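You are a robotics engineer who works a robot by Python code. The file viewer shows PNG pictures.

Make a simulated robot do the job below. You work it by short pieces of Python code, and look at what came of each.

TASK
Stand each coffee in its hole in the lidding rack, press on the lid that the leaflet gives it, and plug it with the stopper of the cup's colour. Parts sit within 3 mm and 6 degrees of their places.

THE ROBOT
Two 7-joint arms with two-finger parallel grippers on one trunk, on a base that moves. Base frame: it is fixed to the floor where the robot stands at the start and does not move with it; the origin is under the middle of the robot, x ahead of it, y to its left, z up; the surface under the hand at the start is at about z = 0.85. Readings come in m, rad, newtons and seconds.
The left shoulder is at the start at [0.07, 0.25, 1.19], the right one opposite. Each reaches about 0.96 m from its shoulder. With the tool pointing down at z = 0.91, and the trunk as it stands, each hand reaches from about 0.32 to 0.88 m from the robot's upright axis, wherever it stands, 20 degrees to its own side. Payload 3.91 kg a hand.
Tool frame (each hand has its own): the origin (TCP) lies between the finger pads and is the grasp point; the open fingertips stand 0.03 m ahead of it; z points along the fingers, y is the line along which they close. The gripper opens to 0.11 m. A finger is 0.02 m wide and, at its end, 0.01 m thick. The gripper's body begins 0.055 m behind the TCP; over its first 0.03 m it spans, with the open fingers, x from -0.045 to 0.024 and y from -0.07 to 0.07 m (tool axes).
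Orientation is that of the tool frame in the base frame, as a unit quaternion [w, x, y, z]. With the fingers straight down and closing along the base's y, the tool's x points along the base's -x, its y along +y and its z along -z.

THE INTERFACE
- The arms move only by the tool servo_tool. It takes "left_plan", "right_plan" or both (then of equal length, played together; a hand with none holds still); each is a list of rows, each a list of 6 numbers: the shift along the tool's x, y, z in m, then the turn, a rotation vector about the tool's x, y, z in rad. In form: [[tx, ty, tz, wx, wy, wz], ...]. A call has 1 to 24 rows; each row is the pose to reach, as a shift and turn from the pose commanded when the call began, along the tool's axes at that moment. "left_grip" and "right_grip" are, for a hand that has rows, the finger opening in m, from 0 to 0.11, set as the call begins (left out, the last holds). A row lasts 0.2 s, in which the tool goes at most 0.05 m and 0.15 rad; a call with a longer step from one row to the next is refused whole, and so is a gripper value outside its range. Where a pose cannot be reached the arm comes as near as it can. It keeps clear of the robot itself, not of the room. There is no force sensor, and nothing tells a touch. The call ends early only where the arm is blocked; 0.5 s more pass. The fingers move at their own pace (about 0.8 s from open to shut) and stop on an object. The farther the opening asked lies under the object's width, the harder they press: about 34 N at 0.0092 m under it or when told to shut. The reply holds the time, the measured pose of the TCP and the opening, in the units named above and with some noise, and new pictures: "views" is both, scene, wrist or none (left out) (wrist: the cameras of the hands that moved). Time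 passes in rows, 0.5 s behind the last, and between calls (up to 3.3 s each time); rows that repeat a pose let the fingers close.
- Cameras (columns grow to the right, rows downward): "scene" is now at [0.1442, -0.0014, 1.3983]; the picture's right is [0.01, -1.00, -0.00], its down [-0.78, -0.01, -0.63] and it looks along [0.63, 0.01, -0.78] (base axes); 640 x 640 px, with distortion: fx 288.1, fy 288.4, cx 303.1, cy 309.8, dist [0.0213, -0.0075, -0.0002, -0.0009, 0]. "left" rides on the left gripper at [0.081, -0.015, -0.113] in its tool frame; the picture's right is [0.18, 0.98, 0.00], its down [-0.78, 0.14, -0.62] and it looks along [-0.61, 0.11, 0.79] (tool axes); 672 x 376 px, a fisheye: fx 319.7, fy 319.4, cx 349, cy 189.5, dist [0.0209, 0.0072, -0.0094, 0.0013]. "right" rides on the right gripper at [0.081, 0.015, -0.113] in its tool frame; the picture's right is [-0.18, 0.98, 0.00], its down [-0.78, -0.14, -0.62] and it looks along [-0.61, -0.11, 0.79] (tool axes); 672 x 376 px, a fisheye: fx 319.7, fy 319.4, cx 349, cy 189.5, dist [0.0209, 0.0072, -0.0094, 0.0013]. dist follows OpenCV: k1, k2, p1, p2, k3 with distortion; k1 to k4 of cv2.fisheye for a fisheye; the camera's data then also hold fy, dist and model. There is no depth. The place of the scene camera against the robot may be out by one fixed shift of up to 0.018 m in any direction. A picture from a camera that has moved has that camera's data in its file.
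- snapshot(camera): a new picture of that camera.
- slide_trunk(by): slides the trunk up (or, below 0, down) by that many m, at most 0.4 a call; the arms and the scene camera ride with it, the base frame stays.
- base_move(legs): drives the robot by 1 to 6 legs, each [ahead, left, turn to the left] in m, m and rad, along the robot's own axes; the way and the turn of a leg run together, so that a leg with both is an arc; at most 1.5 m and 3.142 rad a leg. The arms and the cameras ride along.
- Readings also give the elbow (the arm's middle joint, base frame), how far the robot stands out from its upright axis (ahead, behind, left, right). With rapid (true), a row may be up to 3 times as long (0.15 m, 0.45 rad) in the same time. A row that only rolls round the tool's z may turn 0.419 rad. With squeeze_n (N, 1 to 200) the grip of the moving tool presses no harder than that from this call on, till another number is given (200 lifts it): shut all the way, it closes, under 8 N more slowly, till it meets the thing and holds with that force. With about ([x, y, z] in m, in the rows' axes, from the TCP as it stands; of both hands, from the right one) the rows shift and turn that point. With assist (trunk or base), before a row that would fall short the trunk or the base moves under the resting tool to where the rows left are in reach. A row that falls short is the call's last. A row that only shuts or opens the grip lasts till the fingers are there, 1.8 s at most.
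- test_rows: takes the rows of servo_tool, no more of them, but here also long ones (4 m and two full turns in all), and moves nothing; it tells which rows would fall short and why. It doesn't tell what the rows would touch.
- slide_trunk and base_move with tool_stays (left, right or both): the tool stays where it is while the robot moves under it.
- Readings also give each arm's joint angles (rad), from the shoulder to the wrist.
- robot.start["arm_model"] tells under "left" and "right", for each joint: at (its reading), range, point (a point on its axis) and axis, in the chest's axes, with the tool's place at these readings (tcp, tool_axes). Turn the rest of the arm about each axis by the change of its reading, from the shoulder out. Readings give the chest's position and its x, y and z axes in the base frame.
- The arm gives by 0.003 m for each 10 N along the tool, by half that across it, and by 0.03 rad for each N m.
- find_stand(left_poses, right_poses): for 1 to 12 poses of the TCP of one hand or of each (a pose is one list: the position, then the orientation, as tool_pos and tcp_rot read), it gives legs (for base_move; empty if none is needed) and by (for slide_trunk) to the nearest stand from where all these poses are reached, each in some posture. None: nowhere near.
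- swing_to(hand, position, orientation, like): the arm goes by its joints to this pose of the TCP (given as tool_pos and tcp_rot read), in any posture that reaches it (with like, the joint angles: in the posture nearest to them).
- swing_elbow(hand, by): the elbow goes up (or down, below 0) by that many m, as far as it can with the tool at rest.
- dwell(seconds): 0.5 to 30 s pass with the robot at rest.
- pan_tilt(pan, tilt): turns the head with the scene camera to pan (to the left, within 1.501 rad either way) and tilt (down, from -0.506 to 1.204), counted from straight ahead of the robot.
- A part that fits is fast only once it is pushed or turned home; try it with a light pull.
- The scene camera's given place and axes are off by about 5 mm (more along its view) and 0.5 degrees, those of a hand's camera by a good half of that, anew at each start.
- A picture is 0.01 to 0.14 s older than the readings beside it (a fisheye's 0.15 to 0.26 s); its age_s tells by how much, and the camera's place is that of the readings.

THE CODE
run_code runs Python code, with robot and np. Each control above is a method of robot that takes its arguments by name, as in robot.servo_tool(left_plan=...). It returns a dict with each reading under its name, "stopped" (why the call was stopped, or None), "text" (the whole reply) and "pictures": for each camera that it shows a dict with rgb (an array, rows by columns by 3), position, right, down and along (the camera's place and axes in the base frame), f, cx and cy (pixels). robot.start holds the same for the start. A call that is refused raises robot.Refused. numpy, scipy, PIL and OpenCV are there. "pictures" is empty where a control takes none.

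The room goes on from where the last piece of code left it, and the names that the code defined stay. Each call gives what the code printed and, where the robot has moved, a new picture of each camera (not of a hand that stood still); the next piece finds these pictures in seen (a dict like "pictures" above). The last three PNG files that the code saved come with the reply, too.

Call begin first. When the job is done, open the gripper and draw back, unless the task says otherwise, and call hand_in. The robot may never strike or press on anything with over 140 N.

Request:
begin()

```text
The code runs in /workdir/runs/start0.
time_s: 0.0
left_tool_pos: [0.5001, -0.0363, 1.1355]
left_tcp_rot: [-0.001, 0.0, 1.0, 0.001]
left_finger_gap: 0.1102
left_joint angles: [1.676, 0.234, -1.332, 1.733, -1.426, 1.812, -1.613]
left_elbow: [0.4601, 0.3256, 1.2364]
right_tool_pos: [0.4318, -0.5241, 1.1902]
right_tcp_rot: [-0.001, 0.0, 1.0, -0.001]
right_finger_gap: 0.1098
right_joint angles: [0.124, 2.011, 0.049, 1.873, 2.04, -1.602, 0.293]
right_elbow: [0.0661, -0.6108, 1.3616]
trunk travel left (down, up): [-0.625, 0.315]
robot x, y, heading: [-0.0015, 0.005, -0.005]
stands out: [0.547, 0.29, 0.387, 0.694]
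chest position: [0.0038, -0.0012, 1.1902]
chest axes: [[1.0, 0.0, -0.0032], [0.0, 1.0, 0.0018], [0.0032, -0.0018, 1.0]]
head pan, tilt: [0.012, 0.888]
at 0 s; pictures: scene, right, left
```

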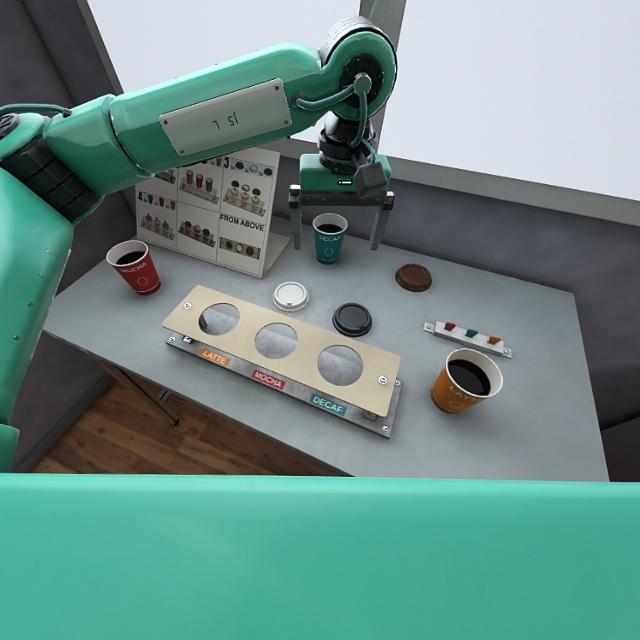

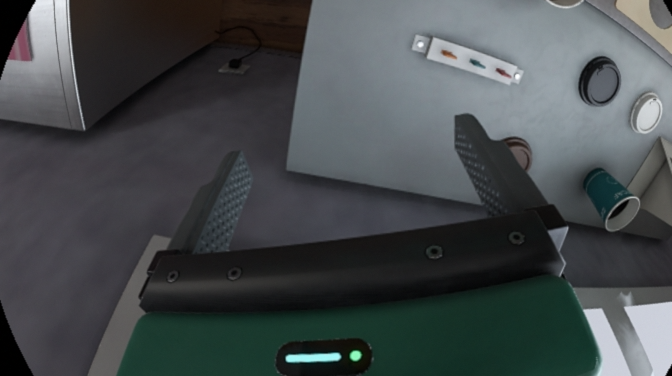

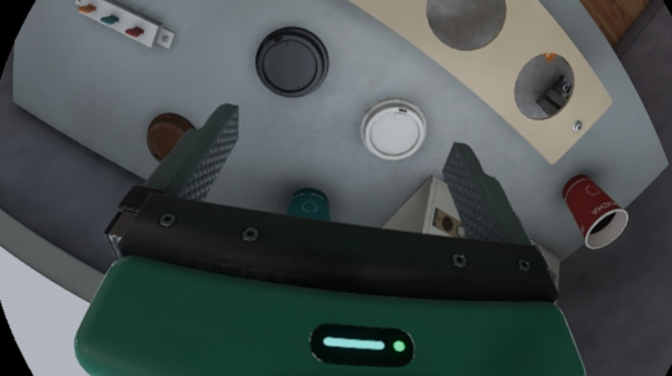

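```python
import cv2, json
from PIL import Image
s=robot.start
for k,v in s.items():
    if k not in('pictures','text'): print(k, v)
for c,p in s['pictures'].items():
    print(c,{k:(v if k!='rgb' else v.shape) for k,v in p.items()})
im=s['pictures']['scene']['rgb']
Image.fromarray(im[130:300,120:300]).resize((1080,1020),Image.LANCZOS).save('leaf.png')
Image.fromarray(im[190:460,90:540]).resize((1350,810),Image.LANCZOS).save('tab.png')
```

```text
stopped None
time_s 0.0
left_tool_pos [0.5001, -0.0363, 1.1355]
left_tcp_rot [-0.001, 0.0, 1.0, 0.001]
left_finger_gap 0.1102
left_joint angles [1.676, 0.234, -1.332, 1.733, -1.426, 1.812, -1.613]
left_elbow [0.4601, 0.3256, 1.2364]
right_tool_pos [0.4318, -0.5241, 1.1902]
right_tcp_rot [-0.001, 0.0, 1.0, -0.001]
right_finger_gap 0.1098
right_joint angles [0.124, 2.011, 0.049, 1.873, 2.04, -1.602, 0.293]
right_elbow [0.0661, -0.6108, 1.3616]
trunk travel left (down, up) [-0.625, 0.315]
robot x, y, heading [-0.0015, 0.005, -0.005]
stands out [0.547, 0.29, 0.387, 0.694]
chest position [0.0038, -0.0012, 1.1902]
chest axes [[1.0, 0.0, -0.0032], [0.0, 1.0, 0.0018], [0.0032, -0.0018, 1.0]]
head pan, tilt [0.012, 0.888]
arm_model {'left': {'at': [1.67552, 0.23318, -1.33221, 1.73241, -1.42628, 1.81095, -1.61286], 'range': [[-1.15192, 2.96706], [-0.40143, 2.56563], [-2.56563, 2.56563], [0.03491, 2.51327], [-2.86234, 2.86234], [-2.00713, 2.00713], [-3.00197, 3.00197]], 'point': [[0.0662, 0.1765, 0.0002], [0.0662, 0.2521, 0.0001], [0.1823, 0.2799, 0.0126], [0.4571, 0.3257, 0.047], [0.4815, 0.2124, 0.0784], [0.4914, -0.0316, 0.139], [0.4917, -0.0317, 0.084]], 'axis': [[0.0, -1.0, 0.0018], [-0.1076, 0.0018, 0.9942], [-0.9673, -0.2312, -0.1043], [0.1589, -0.2316, -0.9597], [-0.0395, 0.9698, -0.2406], [0.9991, 0.042, 0.0052], [-0.0054, 0.0025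, 1.0]], 'slides': [False, False, False, False, False, False, False], 'tcp': [0.4924, -0.0321, -0.051], 'tool_axes': [[-1.0, 0.0, -0.0054], [0.0, 1.0, -0.0025], [0.0054, -0.0025, -1.0]]}, 'right': {'at': [0.12374, 2.01062, 0.04869, 1.87187, 2.03977, -1.60308, 0.29252], 'range': [[-1.15192, 2.96706], [-0.40143, 2.56563], [-2.56563, 2.56563], [0.03491, 2.51327], [-2.86234, 2.86234], [-2.00713, 2.00713], [-3.00197, 3.00197]], 'point': [[0.0662, -0.1723, 0.0009], [0.0662, -0.2479, 0.001], [0.0597, -0.3564, 0.0519], [0.0643, -0.6091, 0.174], [0.1825, -0.5921, 0.1874], [0.4232, -0.5196, 0.1966], [0.4235, -0.5197, 0.1416]], 'axis': [[0.0, -1.0, 0.0018], [-0.992, -0.0002, -0.1265], [-0.0539, -0.9041, 0.424], [-0.1626, 0.4269, 0.8896], [0.9569, 0.2882, 0.0366], [0.2883, -0.9575, 0.0041], [0.0054, -0.0027, -1.0]], 'slides': [False, False, False, False, False, False, False], 'tcp': [0.4242, -0.5201, 0.0066], 'tool_axes': [[-1.0, 0.0, -0.0054], [0.0, 1.0, -0.0027], [0.0054, -0.0027, -1.0]]}}
scene {'position': array([ 0.1442, -0.0014,  1.3983]), 'right': array([ 0.0129, -0.9999, -0.0018]), 'down': array([-0.7783, -0.0089, -0.6279]), 'along': array([ 0.6278,  0.0095, -0.7783]), 'f': 288.1, 'cx': 303.1, 'cy': 309.8, 'fy': 288.4, 'dist': array([ 0.0213, -0.0075, -0.0002, -0.0009,  0.    ]), 'model': 'radial', 'age_s': 0.035, 'rgb': (640, 640, 3)}
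right {'position': array([ 0.3508, -0.5109,  1.3038]), 'right': array([ 1.781e-01,  9.840e-01, -2.000e-04]), 'down': array([ 0.7768, -0.1405,  0.6139]), 'along': array([ 0.604 , -0.1096, -0.7894]), 'f': 319.7, 'cx': 349.0, 'cy': 189.5, 'fy': 319.4, 'dist': array([ 0.0209,  0.0072, -0.0094,  0.0013]), 'model': 'fisheye', 'age_s': 0.235, 'rgb': (376, 672, 3)}
left {'position': array([ 0.4183, -0.0513,  1.248 ]), 'right': array([-0.1775,  0.9841,  0.002 ]), 'down': array([0.7762, 0.1387, 0.615 ]), 'along': array([ 0.6049,  0.1108, -0.7885]), 'f': 319.7, 'cx': 349.0, 'cy': 189.5, 'fy': 319.4, 'dist': array([ 0.0209,  0.0072, -0.0094,  0.0013]), 'model': 'fisheye', 'age_s': 0.209, 'rgb': (376, 672, 3)}
at 0 s; pictures: leaf.png, tab.png
```

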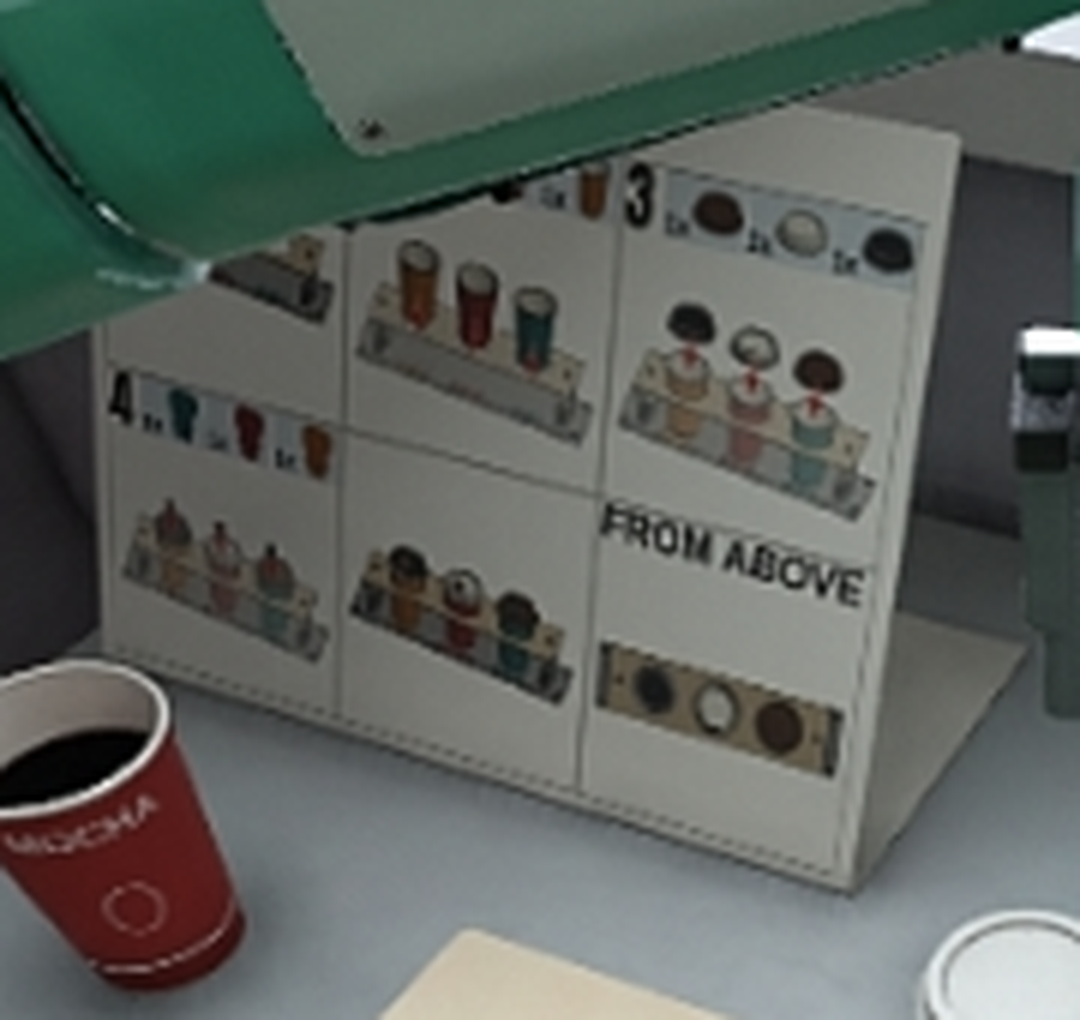

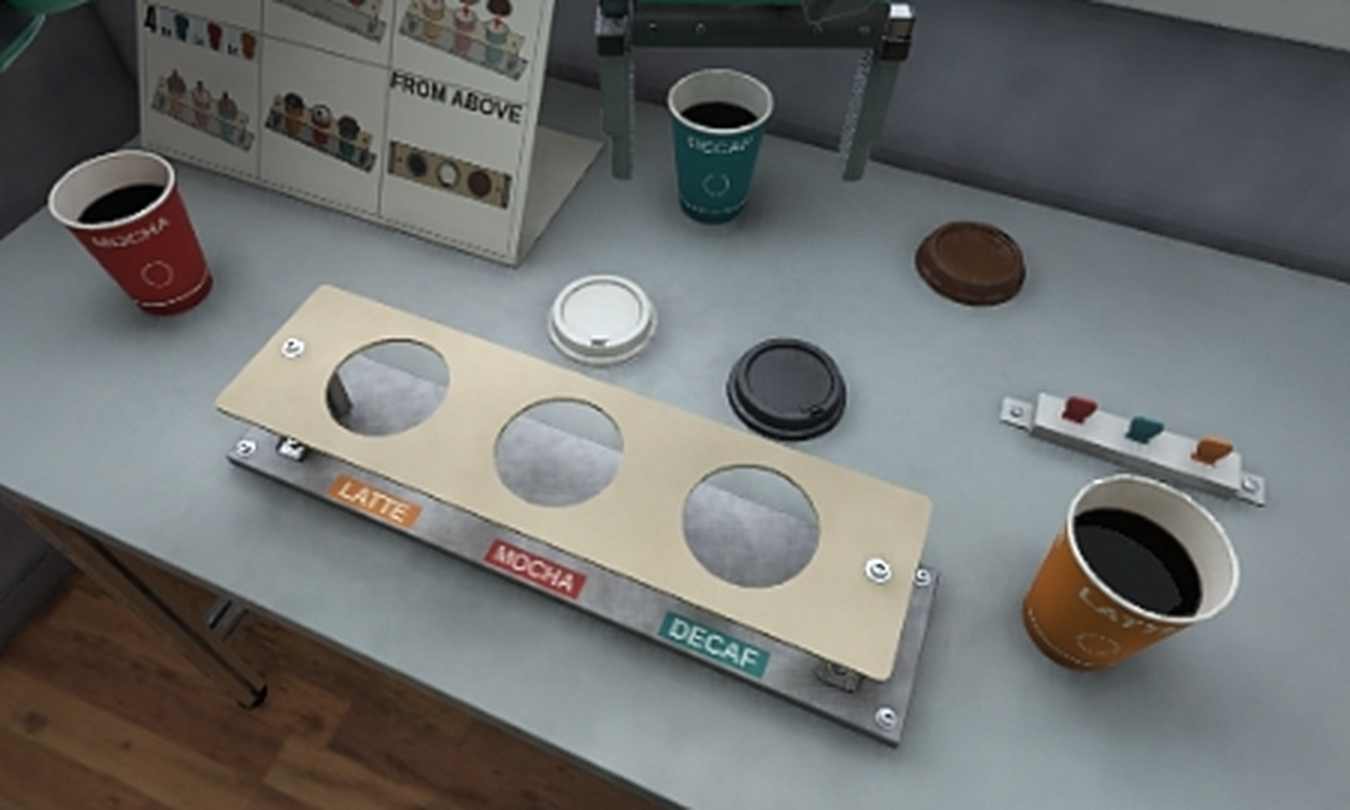

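```python
from scipy.spatial.transform import Rotation as Rot
from scipy.optimize import least_squares
np.set_printoptions(precision=4,suppress=True,linewidth=150)
def q2R(q): return Rot.from_quat([q[1],q[2],q[3],q[0]]).as_matrix()
def R2q(R):
    q=Rot.from_matrix(R).as_quat(); return [q[3],q[0],q[1],q[2]]
def Kof(p): return np.array([[p['f'],0,p['cx']],[0,p.get('fy',p['f']),p['cy']],[0,0,1.]])
def Rof(p): return np.array([p['right'],p['down'],p['along']]).T
def rays(p,uv):
    uv=np.array(uv,float).reshape(-1,1,2)
    if p['model']=='fisheye':
        x=(uv[:,0,0]-p['cx'])/p['f']; y=(uv[:,0,1]-p['cy'])/p['fy']
        td=np.hypot(x,y); t=td.copy(); k=p['dist']
        for i in range(20):
            t=td/(1+k[0]*t**2+k[1]*t**4+k[2]*t**6+k[3]*t**8)
        sc=np.sin(t)/np.maximum(td,1e-9)
        d=np.c_[x*sc,y*sc,np.cos(t)]
    else:
        n=cv2.undistortPoints(uv,Kof(p),np.array(p['dist'],float)).reshape(-1,2)
        d=np.c_[n,np.ones(len(n))]
    d=d@Rof(p).T
    return d/np.linalg.norm(d,axis=1,keepdims=True)
def onz(p,uv,z):
    d=rays(p,uv); o=np.array(p['position'])
    return o+d*((z-o[2])/d[:,2:3])
def proj(p,X):
    X=np.array(X,float).reshape(-1,3); c=(X-p['position'])@np.linalg.inv(Rof(p)).T
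    if p['model']=='fisheye':
        r=np.hypot(c[:,0],c[:,1]); t=np.arctan2(r,c[:,2]); k=p['dist']
        td=t*(1+k[0]*t**2+k[1]*t**4+k[2]*t**6+k[3]*t**8)
        sc=td/np.maximum(r,1e-9)
        return np.c_[p['cx']+p['f']*c[:,0]*sc,p['cy']+p['fy']*c[:,1]*sc]
    u,_=cv2.projectPoints(c,np.zeros(3),np.zeros(3),Kof(p),np.array(p['dist'],float))
    return u.reshape(-1,2)
def tri(obs):
    A=np.zeros((3,3));b=np.zeros(3)
    for p,uv in obs:
        d=rays(p,uv)[0];M=np.eye(3)-np.outer(d,d);A+=M;b+=M@p['position']
    X=np.linalg.solve(A,b)
    return X,[float(np.linalg.norm(proj(p,X)[0]-uv)) for p,uv in obs]
P0=s['pictures']
sc=P0['scene']
for n,uv,z in [('white',(291,295),.86),('black',(352,319),.86),('brown',(414,277),.86),('hole1',(219,319),.92),('hole2',(276,341),.92),('hole3',(340,365),.92),
   ('mocha bottom',(147,284),.85),('decaf bottom',(328,255),.85),('latte bot',(452,396),.85),('red st',(450,326),.88),('teal',(471,333),.88),('orange',(494,340),.88),
   ('leaf BL',(138,238),.85),('leaf BR',(262,278),.85),('tab corner',(574,293),.85),('tab c2',(43,331),.85)]:
    print(n,onz(sc,uv,z)[0])
L=P0['left'];Rr=P0['right']
print('white',tri([(sc,(291,294)),(L,(393,130)),(Rr,(648,113))]))
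print('black',tri([(sc,(352,317)),(L,(292,63)),(Rr,(601,82))]))
print('hole1',tri([(sc,(219,319)),(L,(545,86))]))
print('mocha rim',tri([(sc,(127.5,253)),(L,(606,229))]))
print('decaf rim',tri([(sc,(330.5,223)),(Rr,(623,214))]))
print('red',tri([(sc,(450,326)),(L,(135,32)),(Rr,(503,72))]))
print('orange',tri([(sc,(494,340)),(L,(87,9)),(Rr,(449,54))]))
print('screw',tri([(sc,(187.3,306)),(L,(577,125))]))
```

```text
white [0.6256 0.0361 0.86  ]
black [ 0.5521 -0.1096  0.86  ]
brown [ 0.6926 -0.2855  0.86  ]
hole1 [0.5035 0.1787 0.92  ]
hole2 [0.4509 0.0566 0.92  ]
hole3 [ 0.4    -0.0654  0.92  ]
mocha bottom [0.6685 0.4152 0.85  ]
decaf bottom [ 0.7902 -0.0639  0.85  ]
latte bot [ 0.373  -0.2894  0.85  ]
red st [ 0.5202 -0.319   0.88  ]
teal [ 0.5021 -0.3582  0.88  ]
orange [ 0.4849 -0.4001  0.88  ]
leaf BL [0.8602 0.5094 0.85  ]
leaf BR [0.6947 0.1169 0.85  ]
tab corner [ 0.6487 -0.6799  0.85  ]
tab c2 [0.5174 0.5978 0.85  ]
white (array([0.6004, 0.0358, 0.8782]), [3.8098229681882083, 4.756484942066321, 2.9655035570187955])
black (array([ 0.5377, -0.1054,  0.8687]), [4.766638240239669, 6.754419111131065, 3.5538610490457856])
hole1 (array([0.4677, 0.1606, 0.9672]), [0.17885503309980938, 0.32273010404635405])
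mocha rim (array([0.6277, 0.3841, 0.9859]), [0.9367584172400051, 1.2084420117347956])
decaf rim (array([ 0.7561, -0.0607,  0.9751]), [1.7127940872765113, 2.1178652005947356])
red (array([ 0.5058, -0.3121,  0.8839]), [4.374562531429548, 5.696111280282833, 3.0082803750224785])
orange (array([ 0.4715, -0.3931,  0.8841]), [4.319638070923745, 5.697510562596379, 2.7690426360931797])
screw (array([0.4968, 0.2267, 0.9685]), [0.5034798503119498, 0.8227239556615187])
at 0 s; pictures: none, as the robot has not moved
```

```python
R0=np.array([[-1.,0,0],[0,1,0],[0,0,-1]])
def RR(yaw=0,tilt=0,roll=0):
    return Rot.from_euler('z',yaw,degrees=True).as_matrix()@Rot.from_euler('y',-tilt,degrees=True).as_matrix()@R0@Rot.from_euler('z',roll,degrees=True).as_matrix()
ST={'last':robot.start}
def upd(r):
    if 'left_tool_pos' in r: ST['last']=r
    return r
def pose(h):
    r=ST['last']; return np.array(r[h+'_tool_pos']),q2R(r[h+'_tcp_rot'])
CMD={h:pose(h) for h in('left','right')}
def mkrows(p0,Ra,p1,Rb,step=0.03,astep=0.12,n=None,smooth=True):
    dp=Ra.T@(np.array(p1)-p0); w=Rot.from_matrix(Ra.T@Rb).as_rotvec()
    if n is None:
        n=int(np.ceil(max(np.linalg.norm(dp)/step,np.linalg.norm(w)/astep,1)))
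    return [list(np.r_[dp,w]*(i+1)/n) for i in range(n)]
def state(h):
    r=ST['last']; p,R=pose(h)
    print(h,'t',r['time_s'],'pos',p,'z',R[:,2],'yaw',round(np.degrees(np.arctan2(R[1,1],R[0,1]))-90,2),'gap',r[h+'_finger_gap'],'q',r[h+'_joint angles'],'elb',r[h+'_elbow'],'stop',r.get('stopped'))
def go(h,p,R=None,grip=None,step=0.03,astep=0.12,hold=0,views='none',quiet=False,**kw):
    p=np.array(p,float)
    if R is None: R=CMD[h][1]
    while True:
        p0,Ra=CMD[h]
        rows=mkrows(p0,Ra,p,R,step,astep)
        last=len(rows)+hold<=24
        if last: rows=rows+[rows[-1]]*hold
        else: rows=rows[:min(24,len(rows)-1)] if len(rows)>1 else rows
        a={h+'_plan':rows,'views':views if last else 'none'}
        if grip is not None: a[h+'_grip']=grip
        a.update(kw)
        r=upd(robot.servo_tool(**a))
        e=np.array(rows[-1])
        CMD[h]=(p0+Ra@e[:3],Ra@Rot.from_rotvec(e[3:]).as_matrix())
        if r['stopped']:
            print('STOPPED',r['text']); CMD[h]=pose(h); return r
        if last: break
    if not quiet: state(h)
    return r
def test(h,p,R):
    p0,Ra=CMD[h]
    rows=mkrows(p0,Ra,p,R,0.1,0.3)
    r=robot.test_rows(**{h+'_plan':rows}); print(r['text']); return r
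r=test('left',[0.60,0.33,1.13],RR(-23,45))
print(r.keys())
```

```text
every row is in reach
dict_keys(['stopped', 'text', 'every row is in reach', 'pictures'])
at 0 s; pictures: scene
```

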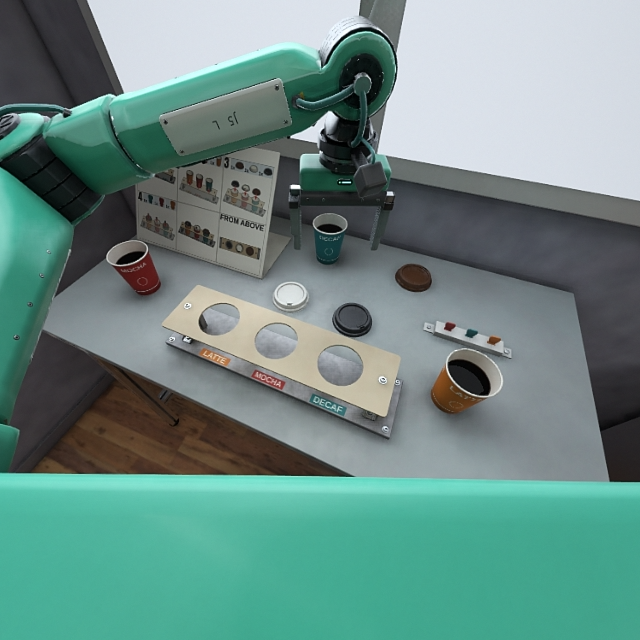

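```python
r=go('left',[0.60,0.33,1.14],RR(-23,40),views='both',hold=1)
p=r['pictures']['left']
Image.fromarray(p['rgb'][::-1,::-1]).resize((1344,752),Image.LANCZOS).save('a.png')
```

```text
left t 3.8 pos [0.6012 0.3327 1.1394] z [ 0.593  -0.2507 -0.7651] yaw -22.95 gap 0.1102 q [1.518, 1.236, -1.237, 2.019, -1.735, 1.185, -2.726] elb [0.2208, 0.619, 1.1878] stop None
at 4 s; pictures: scene, left, a.png
```

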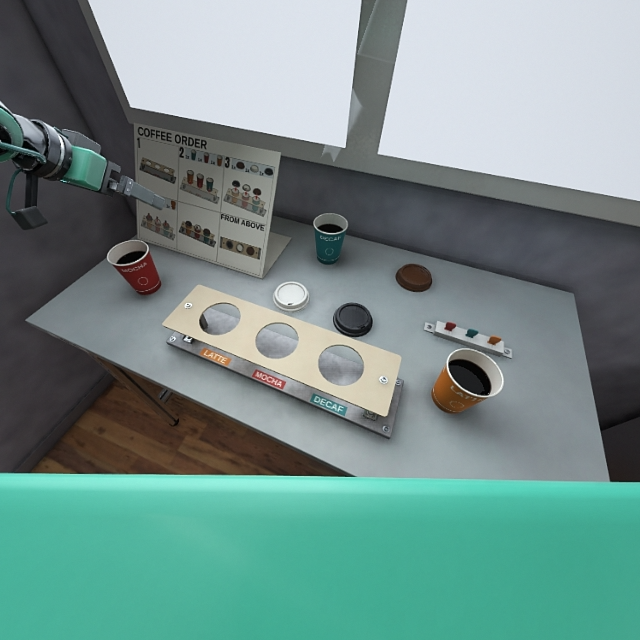

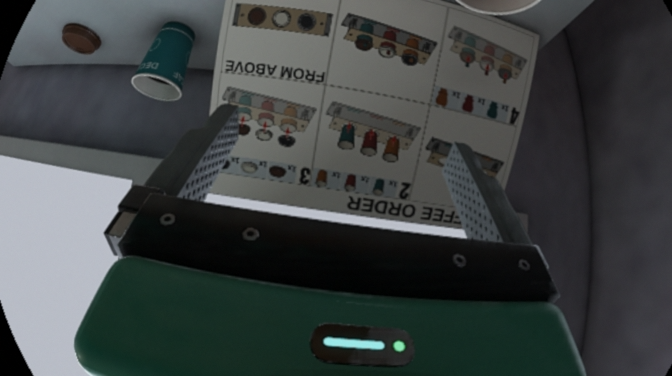

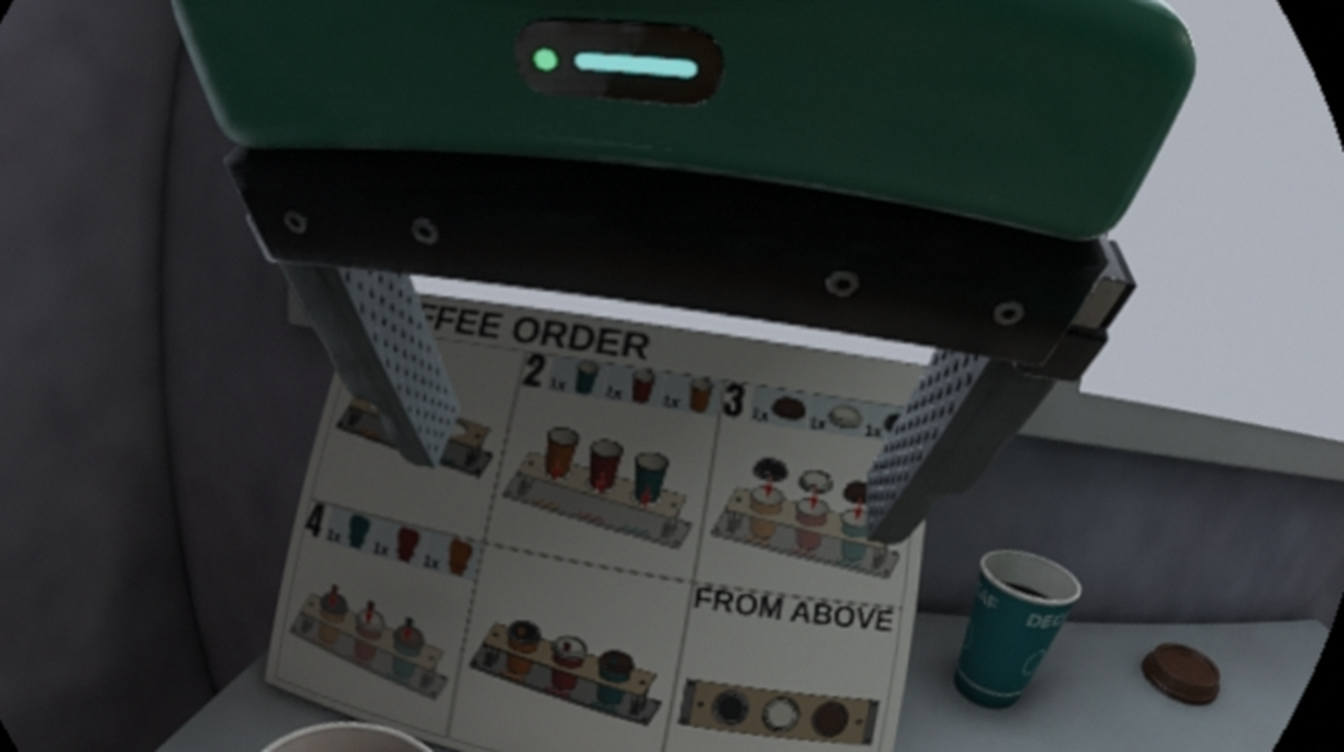

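```python
V1=r['pictures']
sc=V1['scene'];L1=V1['left']
for n,a,b in [('above white',(241,248),(281,18)),('done white',(197,232),(387,50)),('TR',(280,152),None),('st4',(159,222),(487,64)),('st3',(245,188),(264,134))]:
    if b: print(n,tri([(sc,a),(L1,b)]))
print(onz(sc,(262,278),.85),onz(sc,(138,238),.85))
```

```text
above white (array([0.7436, 0.1747, 0.8992]), [3.2941650909860787, 6.496168680087439])
done white (array([0.8062, 0.302 , 0.91  ]), [0.9043307484879515, 1.8041469905561165])
st4 (array([0.8829, 0.442 , 0.8817]), [2.5482877903470156, 4.762082088233831])
st3 (array([0.8077, 0.1493, 1.0335]), [2.5045647044712096, 4.16576889004818])
[[0.694  0.1182 0.85  ]] [[0.8588 0.5102 0.85  ]]
at 4 s; pictures: none, as the robot has not moved
```

```python
go('left',[0.64,0.22,1.12],RR(-23,40))
r=go('left',[0.68,0.205,1.02],RR(-23,38),views='both',hold=2,step=0.02)
p=r['pictures']['left'];V2=r['pictures']
Image.fromarray(p['rgb'][::-1,::-1]).resize((1344,752),Image.LANCZOS).save('a.png')
```

```text
left t 5.8 pos [0.6382 0.2198 1.1213] z [ 0.593  -0.2507 -0.7651] yaw -22.95 gap 0.1102 q [1.504, 0.951, -1.274, 1.972, -1.923, 1.236, -2.496] elb [0.3178, 0.5651, 1.1788] stop None
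left t 7.6 pos [0.6784 0.2071 1.023 ] z [ 0.5696 -0.2429 -0.7853] yaw -22.98 gap 0.1102 q [1.372, 0.873, -1.361, 1.848, -2.058, 1.096, -2.506] elb [0.3343, 0.5446, 1.1428] stop None
at 8 s; pictures: scene, left, a.png
```

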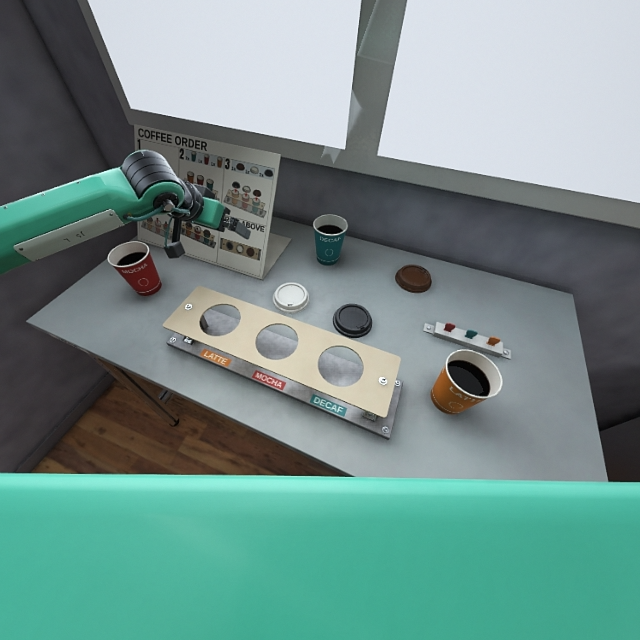

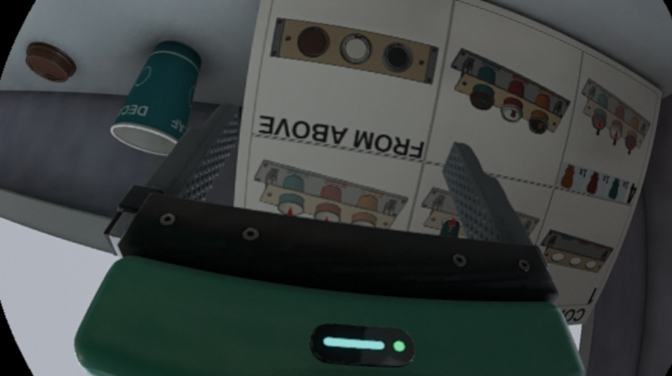

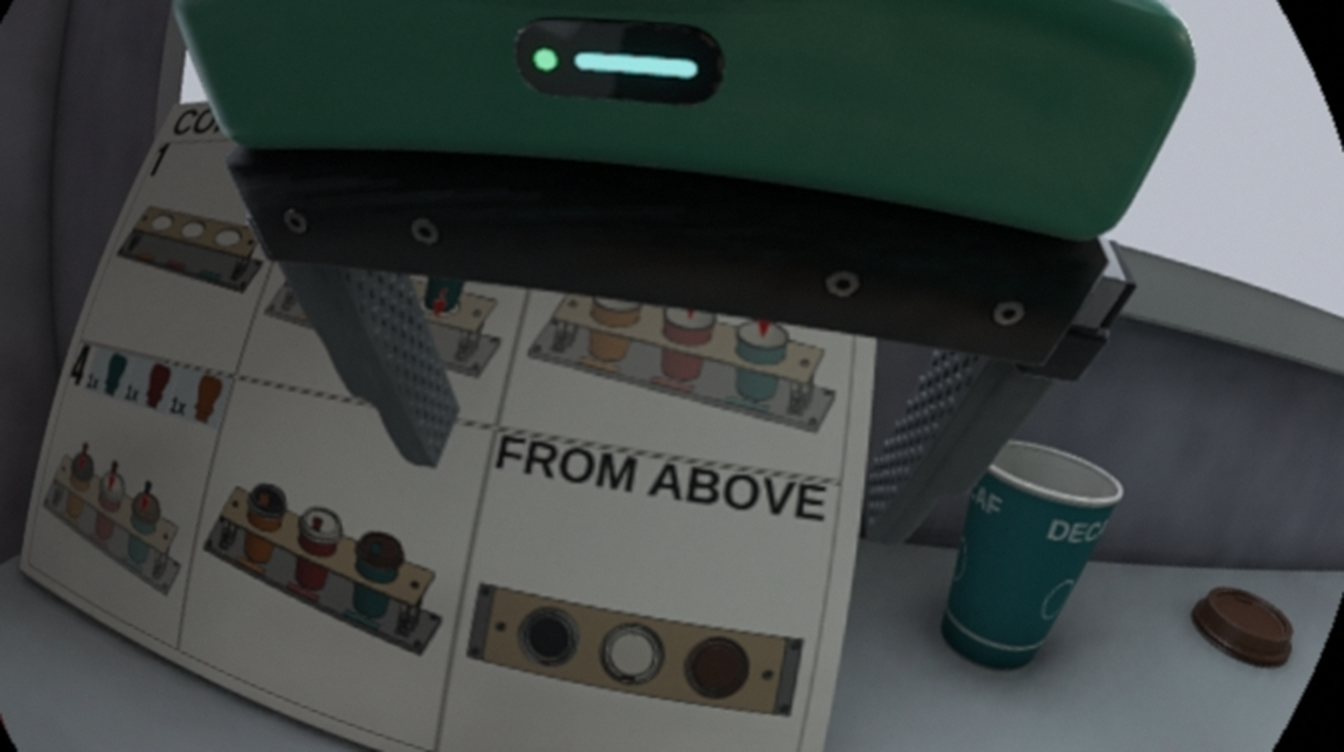

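```python
def snap(c,n=1):
    ps=[]
    for i in range(n):
        r=robot.snapshot(camera=c); upd(r); ps.append(r['pictures'][c])
    p=dict(ps[-1]); p['rgb']=np.mean([q['rgb'].astype(float) for q in ps],0)
    for k in('position','right','down','along'): p[k]=np.mean([q[k] for q in ps],0)
    p['all']=ps
    return p
def crop(p,x0,y0,x1,y1,f,name,gain=1,flip=False,gam=1):
    im=np.clip(p['rgb'][y0:y1,x0:x1]*gain,0,255)
    im=(255*(im/255.)**gam).astype(np.float32)
    im=cv2.resize(im,None,fx=f,fy=f,interpolation=cv2.INTER_CUBIC)
    if flip: im=im[::-1,::-1]
    im=np.clip(im,0,255).astype(np.uint8)
    if name: Image.fromarray(im).save(name)
    return im
p=snap('left',6)
print([q['position'] for q in p['all']], ST['last']['time_s'])
crop(p,265,10,445,95,8,'a.png',2.0,True,0.8)
crop(p,445,40,660,170,6,'b.png',2.2,True,0.8);
```

```text
[array([0.5498, 0.2443, 1.0608]), array([0.5498, 0.2443, 1.0608]), array([0.5498, 0.2443, 1.0608]), array([0.5498, 0.2443, 1.0608]), array([0.5498, 0.2443, 1.0608]), array([0.5498, 0.2443, 1.0608])] 7.6
at 8 s; pictures: a.png, b.png
```

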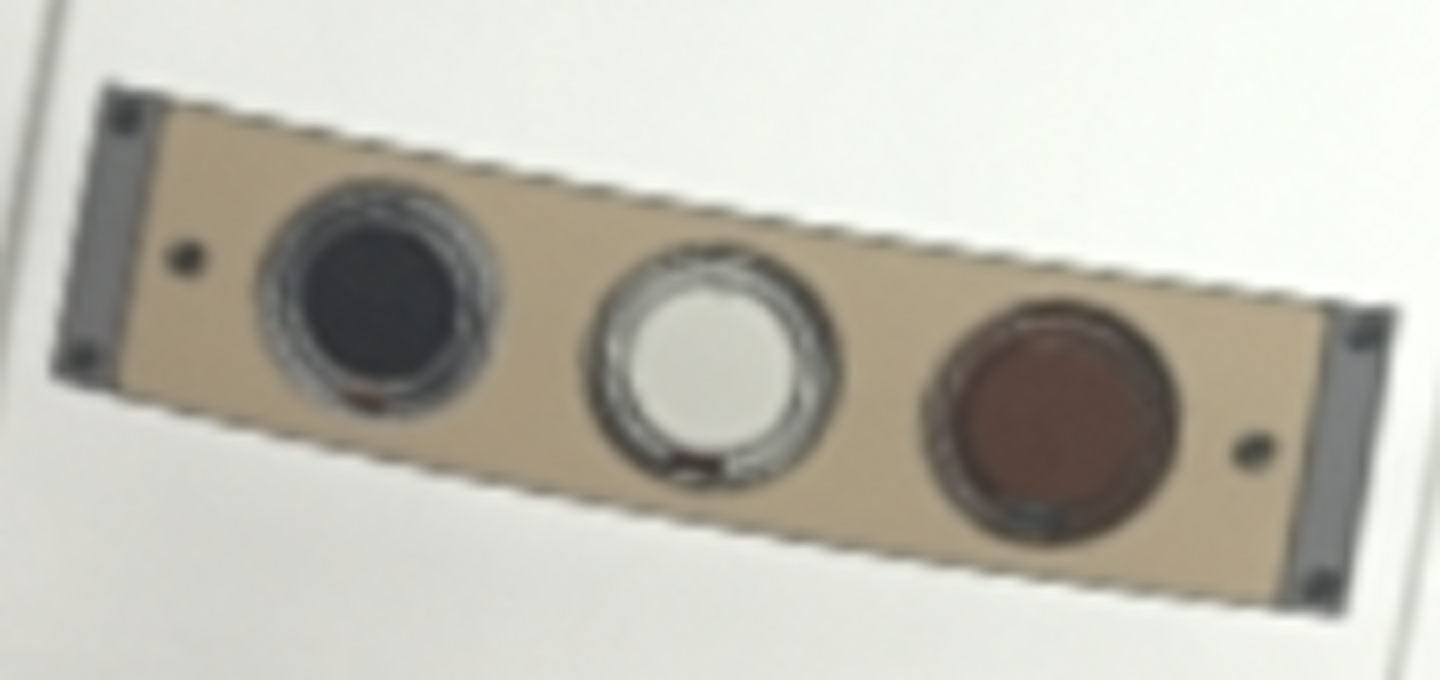

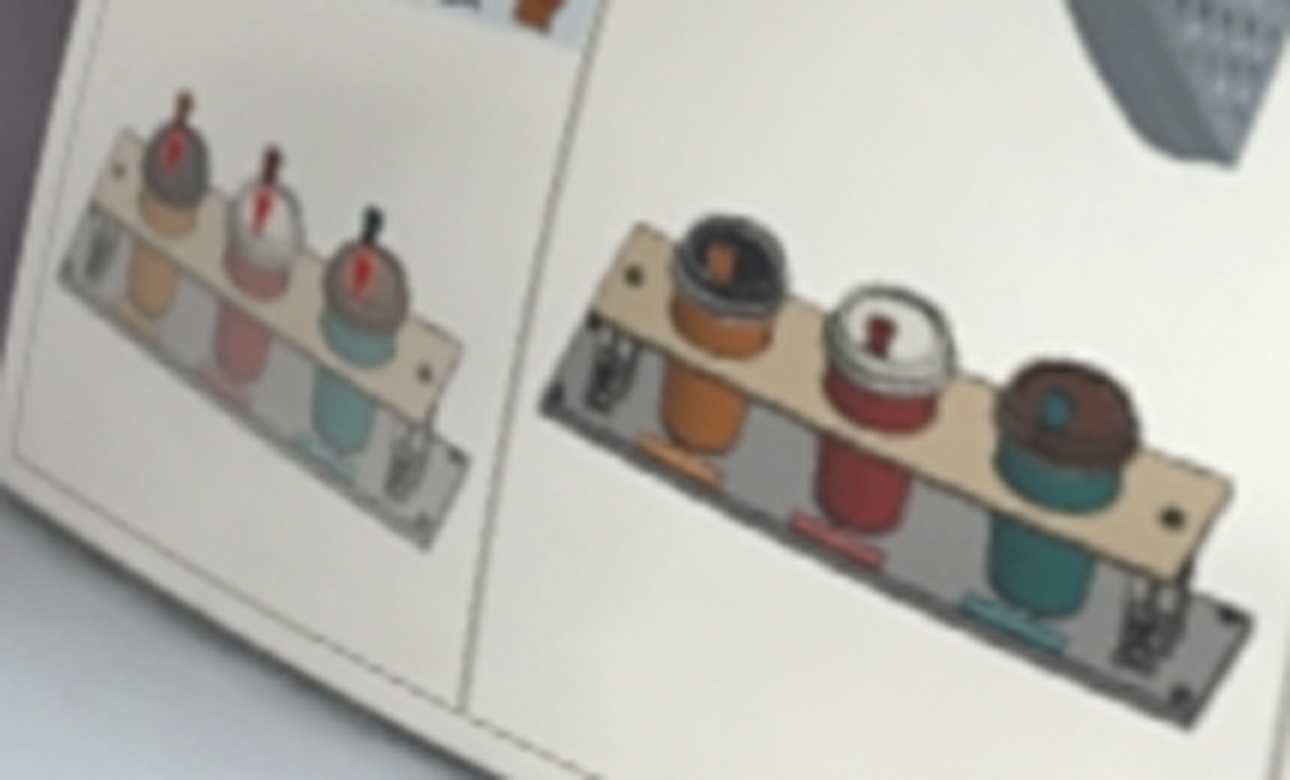

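```python
VIEWS={}
def look(h,name,save=True):
    r=upd(robot.dwell(seconds=0.5))
    r=upd(robot.snapshot(camera=h))
    p=dict(r['pictures'][h]); p['h']=h; p['tp'],p['tR']=pose(h); p['cmd']=CMD[h]; p['gap']=ST['last'][h+'_finger_gap']
    VIEWS[name]=p
    Image.fromarray(p['rgb']).save(name+'.png' if save else '/tmp/'+name+'.png')
    return p
go('left',[0.62,0.21,1.13],RR(-23,30))
go('left',[0.50,0.13,1.13],RR(-23,0)); look('left','l1')
go('left',[0.45,0.0,1.13],RR(-23,0)); look('left','l2')
go('left',[0.58,-0.03,1.08],RR(-23,0)); look('left','l3')
print(robot.snapshot(camera='left').keys())
```

```text
left t 9.0 pos [0.6194 0.212  1.129 ] z [ 0.4622 -0.1973 -0.8646] yaw -23.17 gap 0.1102 q [1.56, 0.895, -1.279, 1.939, -1.789, 1.41, -2.508] elb [0.3329, 0.5492, 1.196] stop None
left t 10.5 pos [0.4992 0.1304 1.1314] z [ 0.  0. -1.] yaw -22.96 gap 0.1102 q [1.702, 0.658, -1.368, 1.969, -1.365, 1.785, -2.197] elb [0.3948, 0.4791, 1.2382] stop None
left t 13.0 pos [ 0.4491 -0.002   1.1276] z [ 0.0016 -0.0024 -1.    ] yaw -22.96 gap 0.1102 q [1.731, 0.346, -1.398, 1.946, -1.349, 1.721, -1.911] elb [0.4496, 0.3688, 1.2569] stop None
left t 15.1 pos [ 0.5778 -0.0298  1.0818] z [-0.0004 -0.002  -1.    ] yaw -22.96 gap 0.1102 q [1.655, 0.234, -1.473, 1.539, -1.496, 1.686, -2.227] elb [0.4623, 0.3228, 1.229] stop None
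dict_keys(['stopped', 'text', 'taken', 'pictures'])
at 16 s; pictures: scene, left, l1.png, l2.png, l3.png
```

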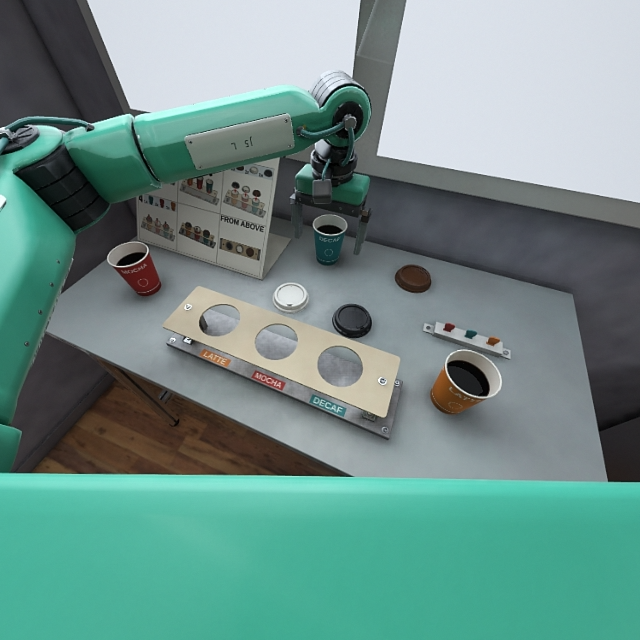

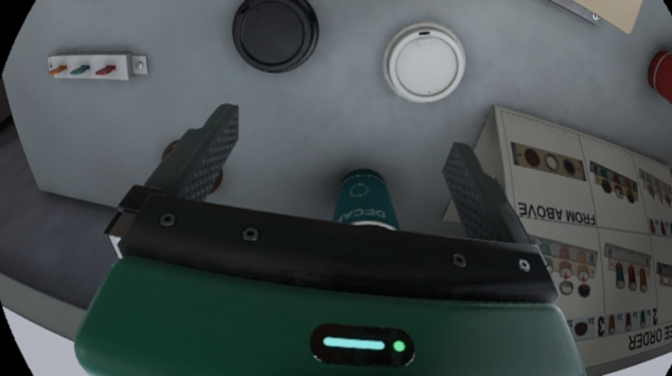

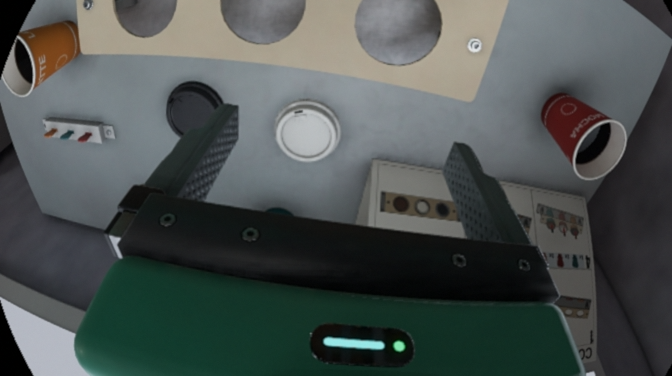

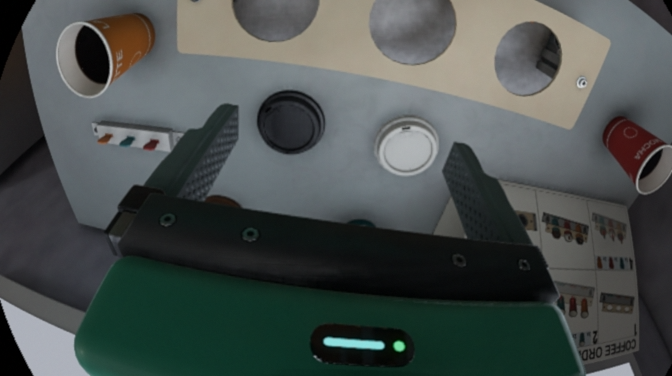

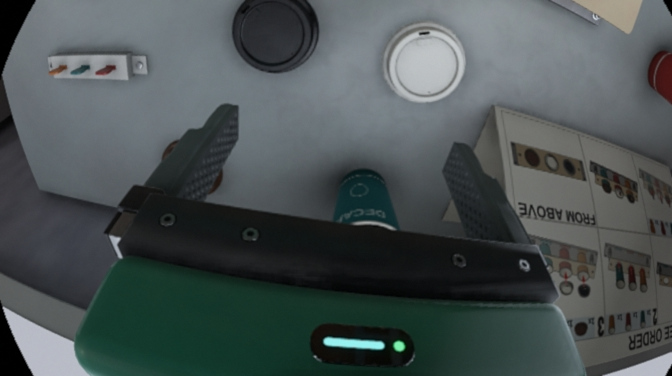

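```python
def lookat(h,T,yaw,tilt,d,name,save=True,xo=0.02):
    R=RR(yaw,tilt); p=np.array(T)-R@np.array([xo,0,d])
    go(h,p,R,quiet=True); v=look(h,name,save); print(name,p,v['tp']-p,np.degrees(Rot.from_matrix(v['tR']@R.T).as_rotvec())); return v
go('left',[0.48,0.03,1.14],RR(-23,0))
C=[0.425,0.05,0.967]
lookat('left',C,-23,0,0.17,'l4',False)
lookat('left',C,-23,-18,0.11,'l5',False)
lookat('left',[0.39,-0.05,0.967],-55,0,0.09,'l6',False)
lookat('left',[0.465,0.15,0.967],-55,-10,0.09,'l7',False)
lookat('left',[0.465,0.15,0.967],10,0,0.09,'l8',False)
lookat('left',C,35,0,0.13,'l9',False)
def mont(names,fn,cols=2):
    ims=[np.clip(VIEWS[n]['rgb'],0,255).astype(np.uint8) for n in names]
    while len(ims)%cols: ims.append(ims[0]*0)
    Image.fromarray(np.vstack([np.hstack(ims[i:i+cols]) for i in range(0,len(ims),cols)])).save(fn)
mont(['l4','l5','l6','l7','l8','l9'],'a.png')
```

```text
left t 17.8 pos [0.4789 0.0319 1.1421] z [ 0.0016 -0.0024 -1.    ] yaw -22.96 gap 0.1102 q [1.754, 0.422, -1.388, 1.904, -1.33, 1.752, -2.023] elb [0.4369, 0.3975, 1.2593] stop None
l4 [0.4434 0.0422 1.137 ] [-0.0031  0.0023  0.0016] [-0.1352 -0.0895  0.1554]
l5 [0.4738 0.0293 1.0654] [0.0007 0.0041 0.003 ] [-0.0521 -0.1414 -0.0078]
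l6 [ 0.4015 -0.0664  1.057 ] [ 0.      0.0026 -0.0011] [-0.2561  0.0042  0.1284]
l7 [0.4853 0.1211 1.0522] [0.0017 0.0015 0.0024] [-0.0954 -0.1228  0.0145]
l8 [0.4847 0.1535 1.057 ] [-0.0002  0.0011 -0.0006] [-0.2084 -0.2484 -0.13  ]
l9 [0.4414 0.0615 1.097 ] [-0.003   0.0004  0.0006] [ 0.1782 -0.1842 -0.1962]
at 31 s; pictures: scene, left, l8.png, l9.png, a.png
```

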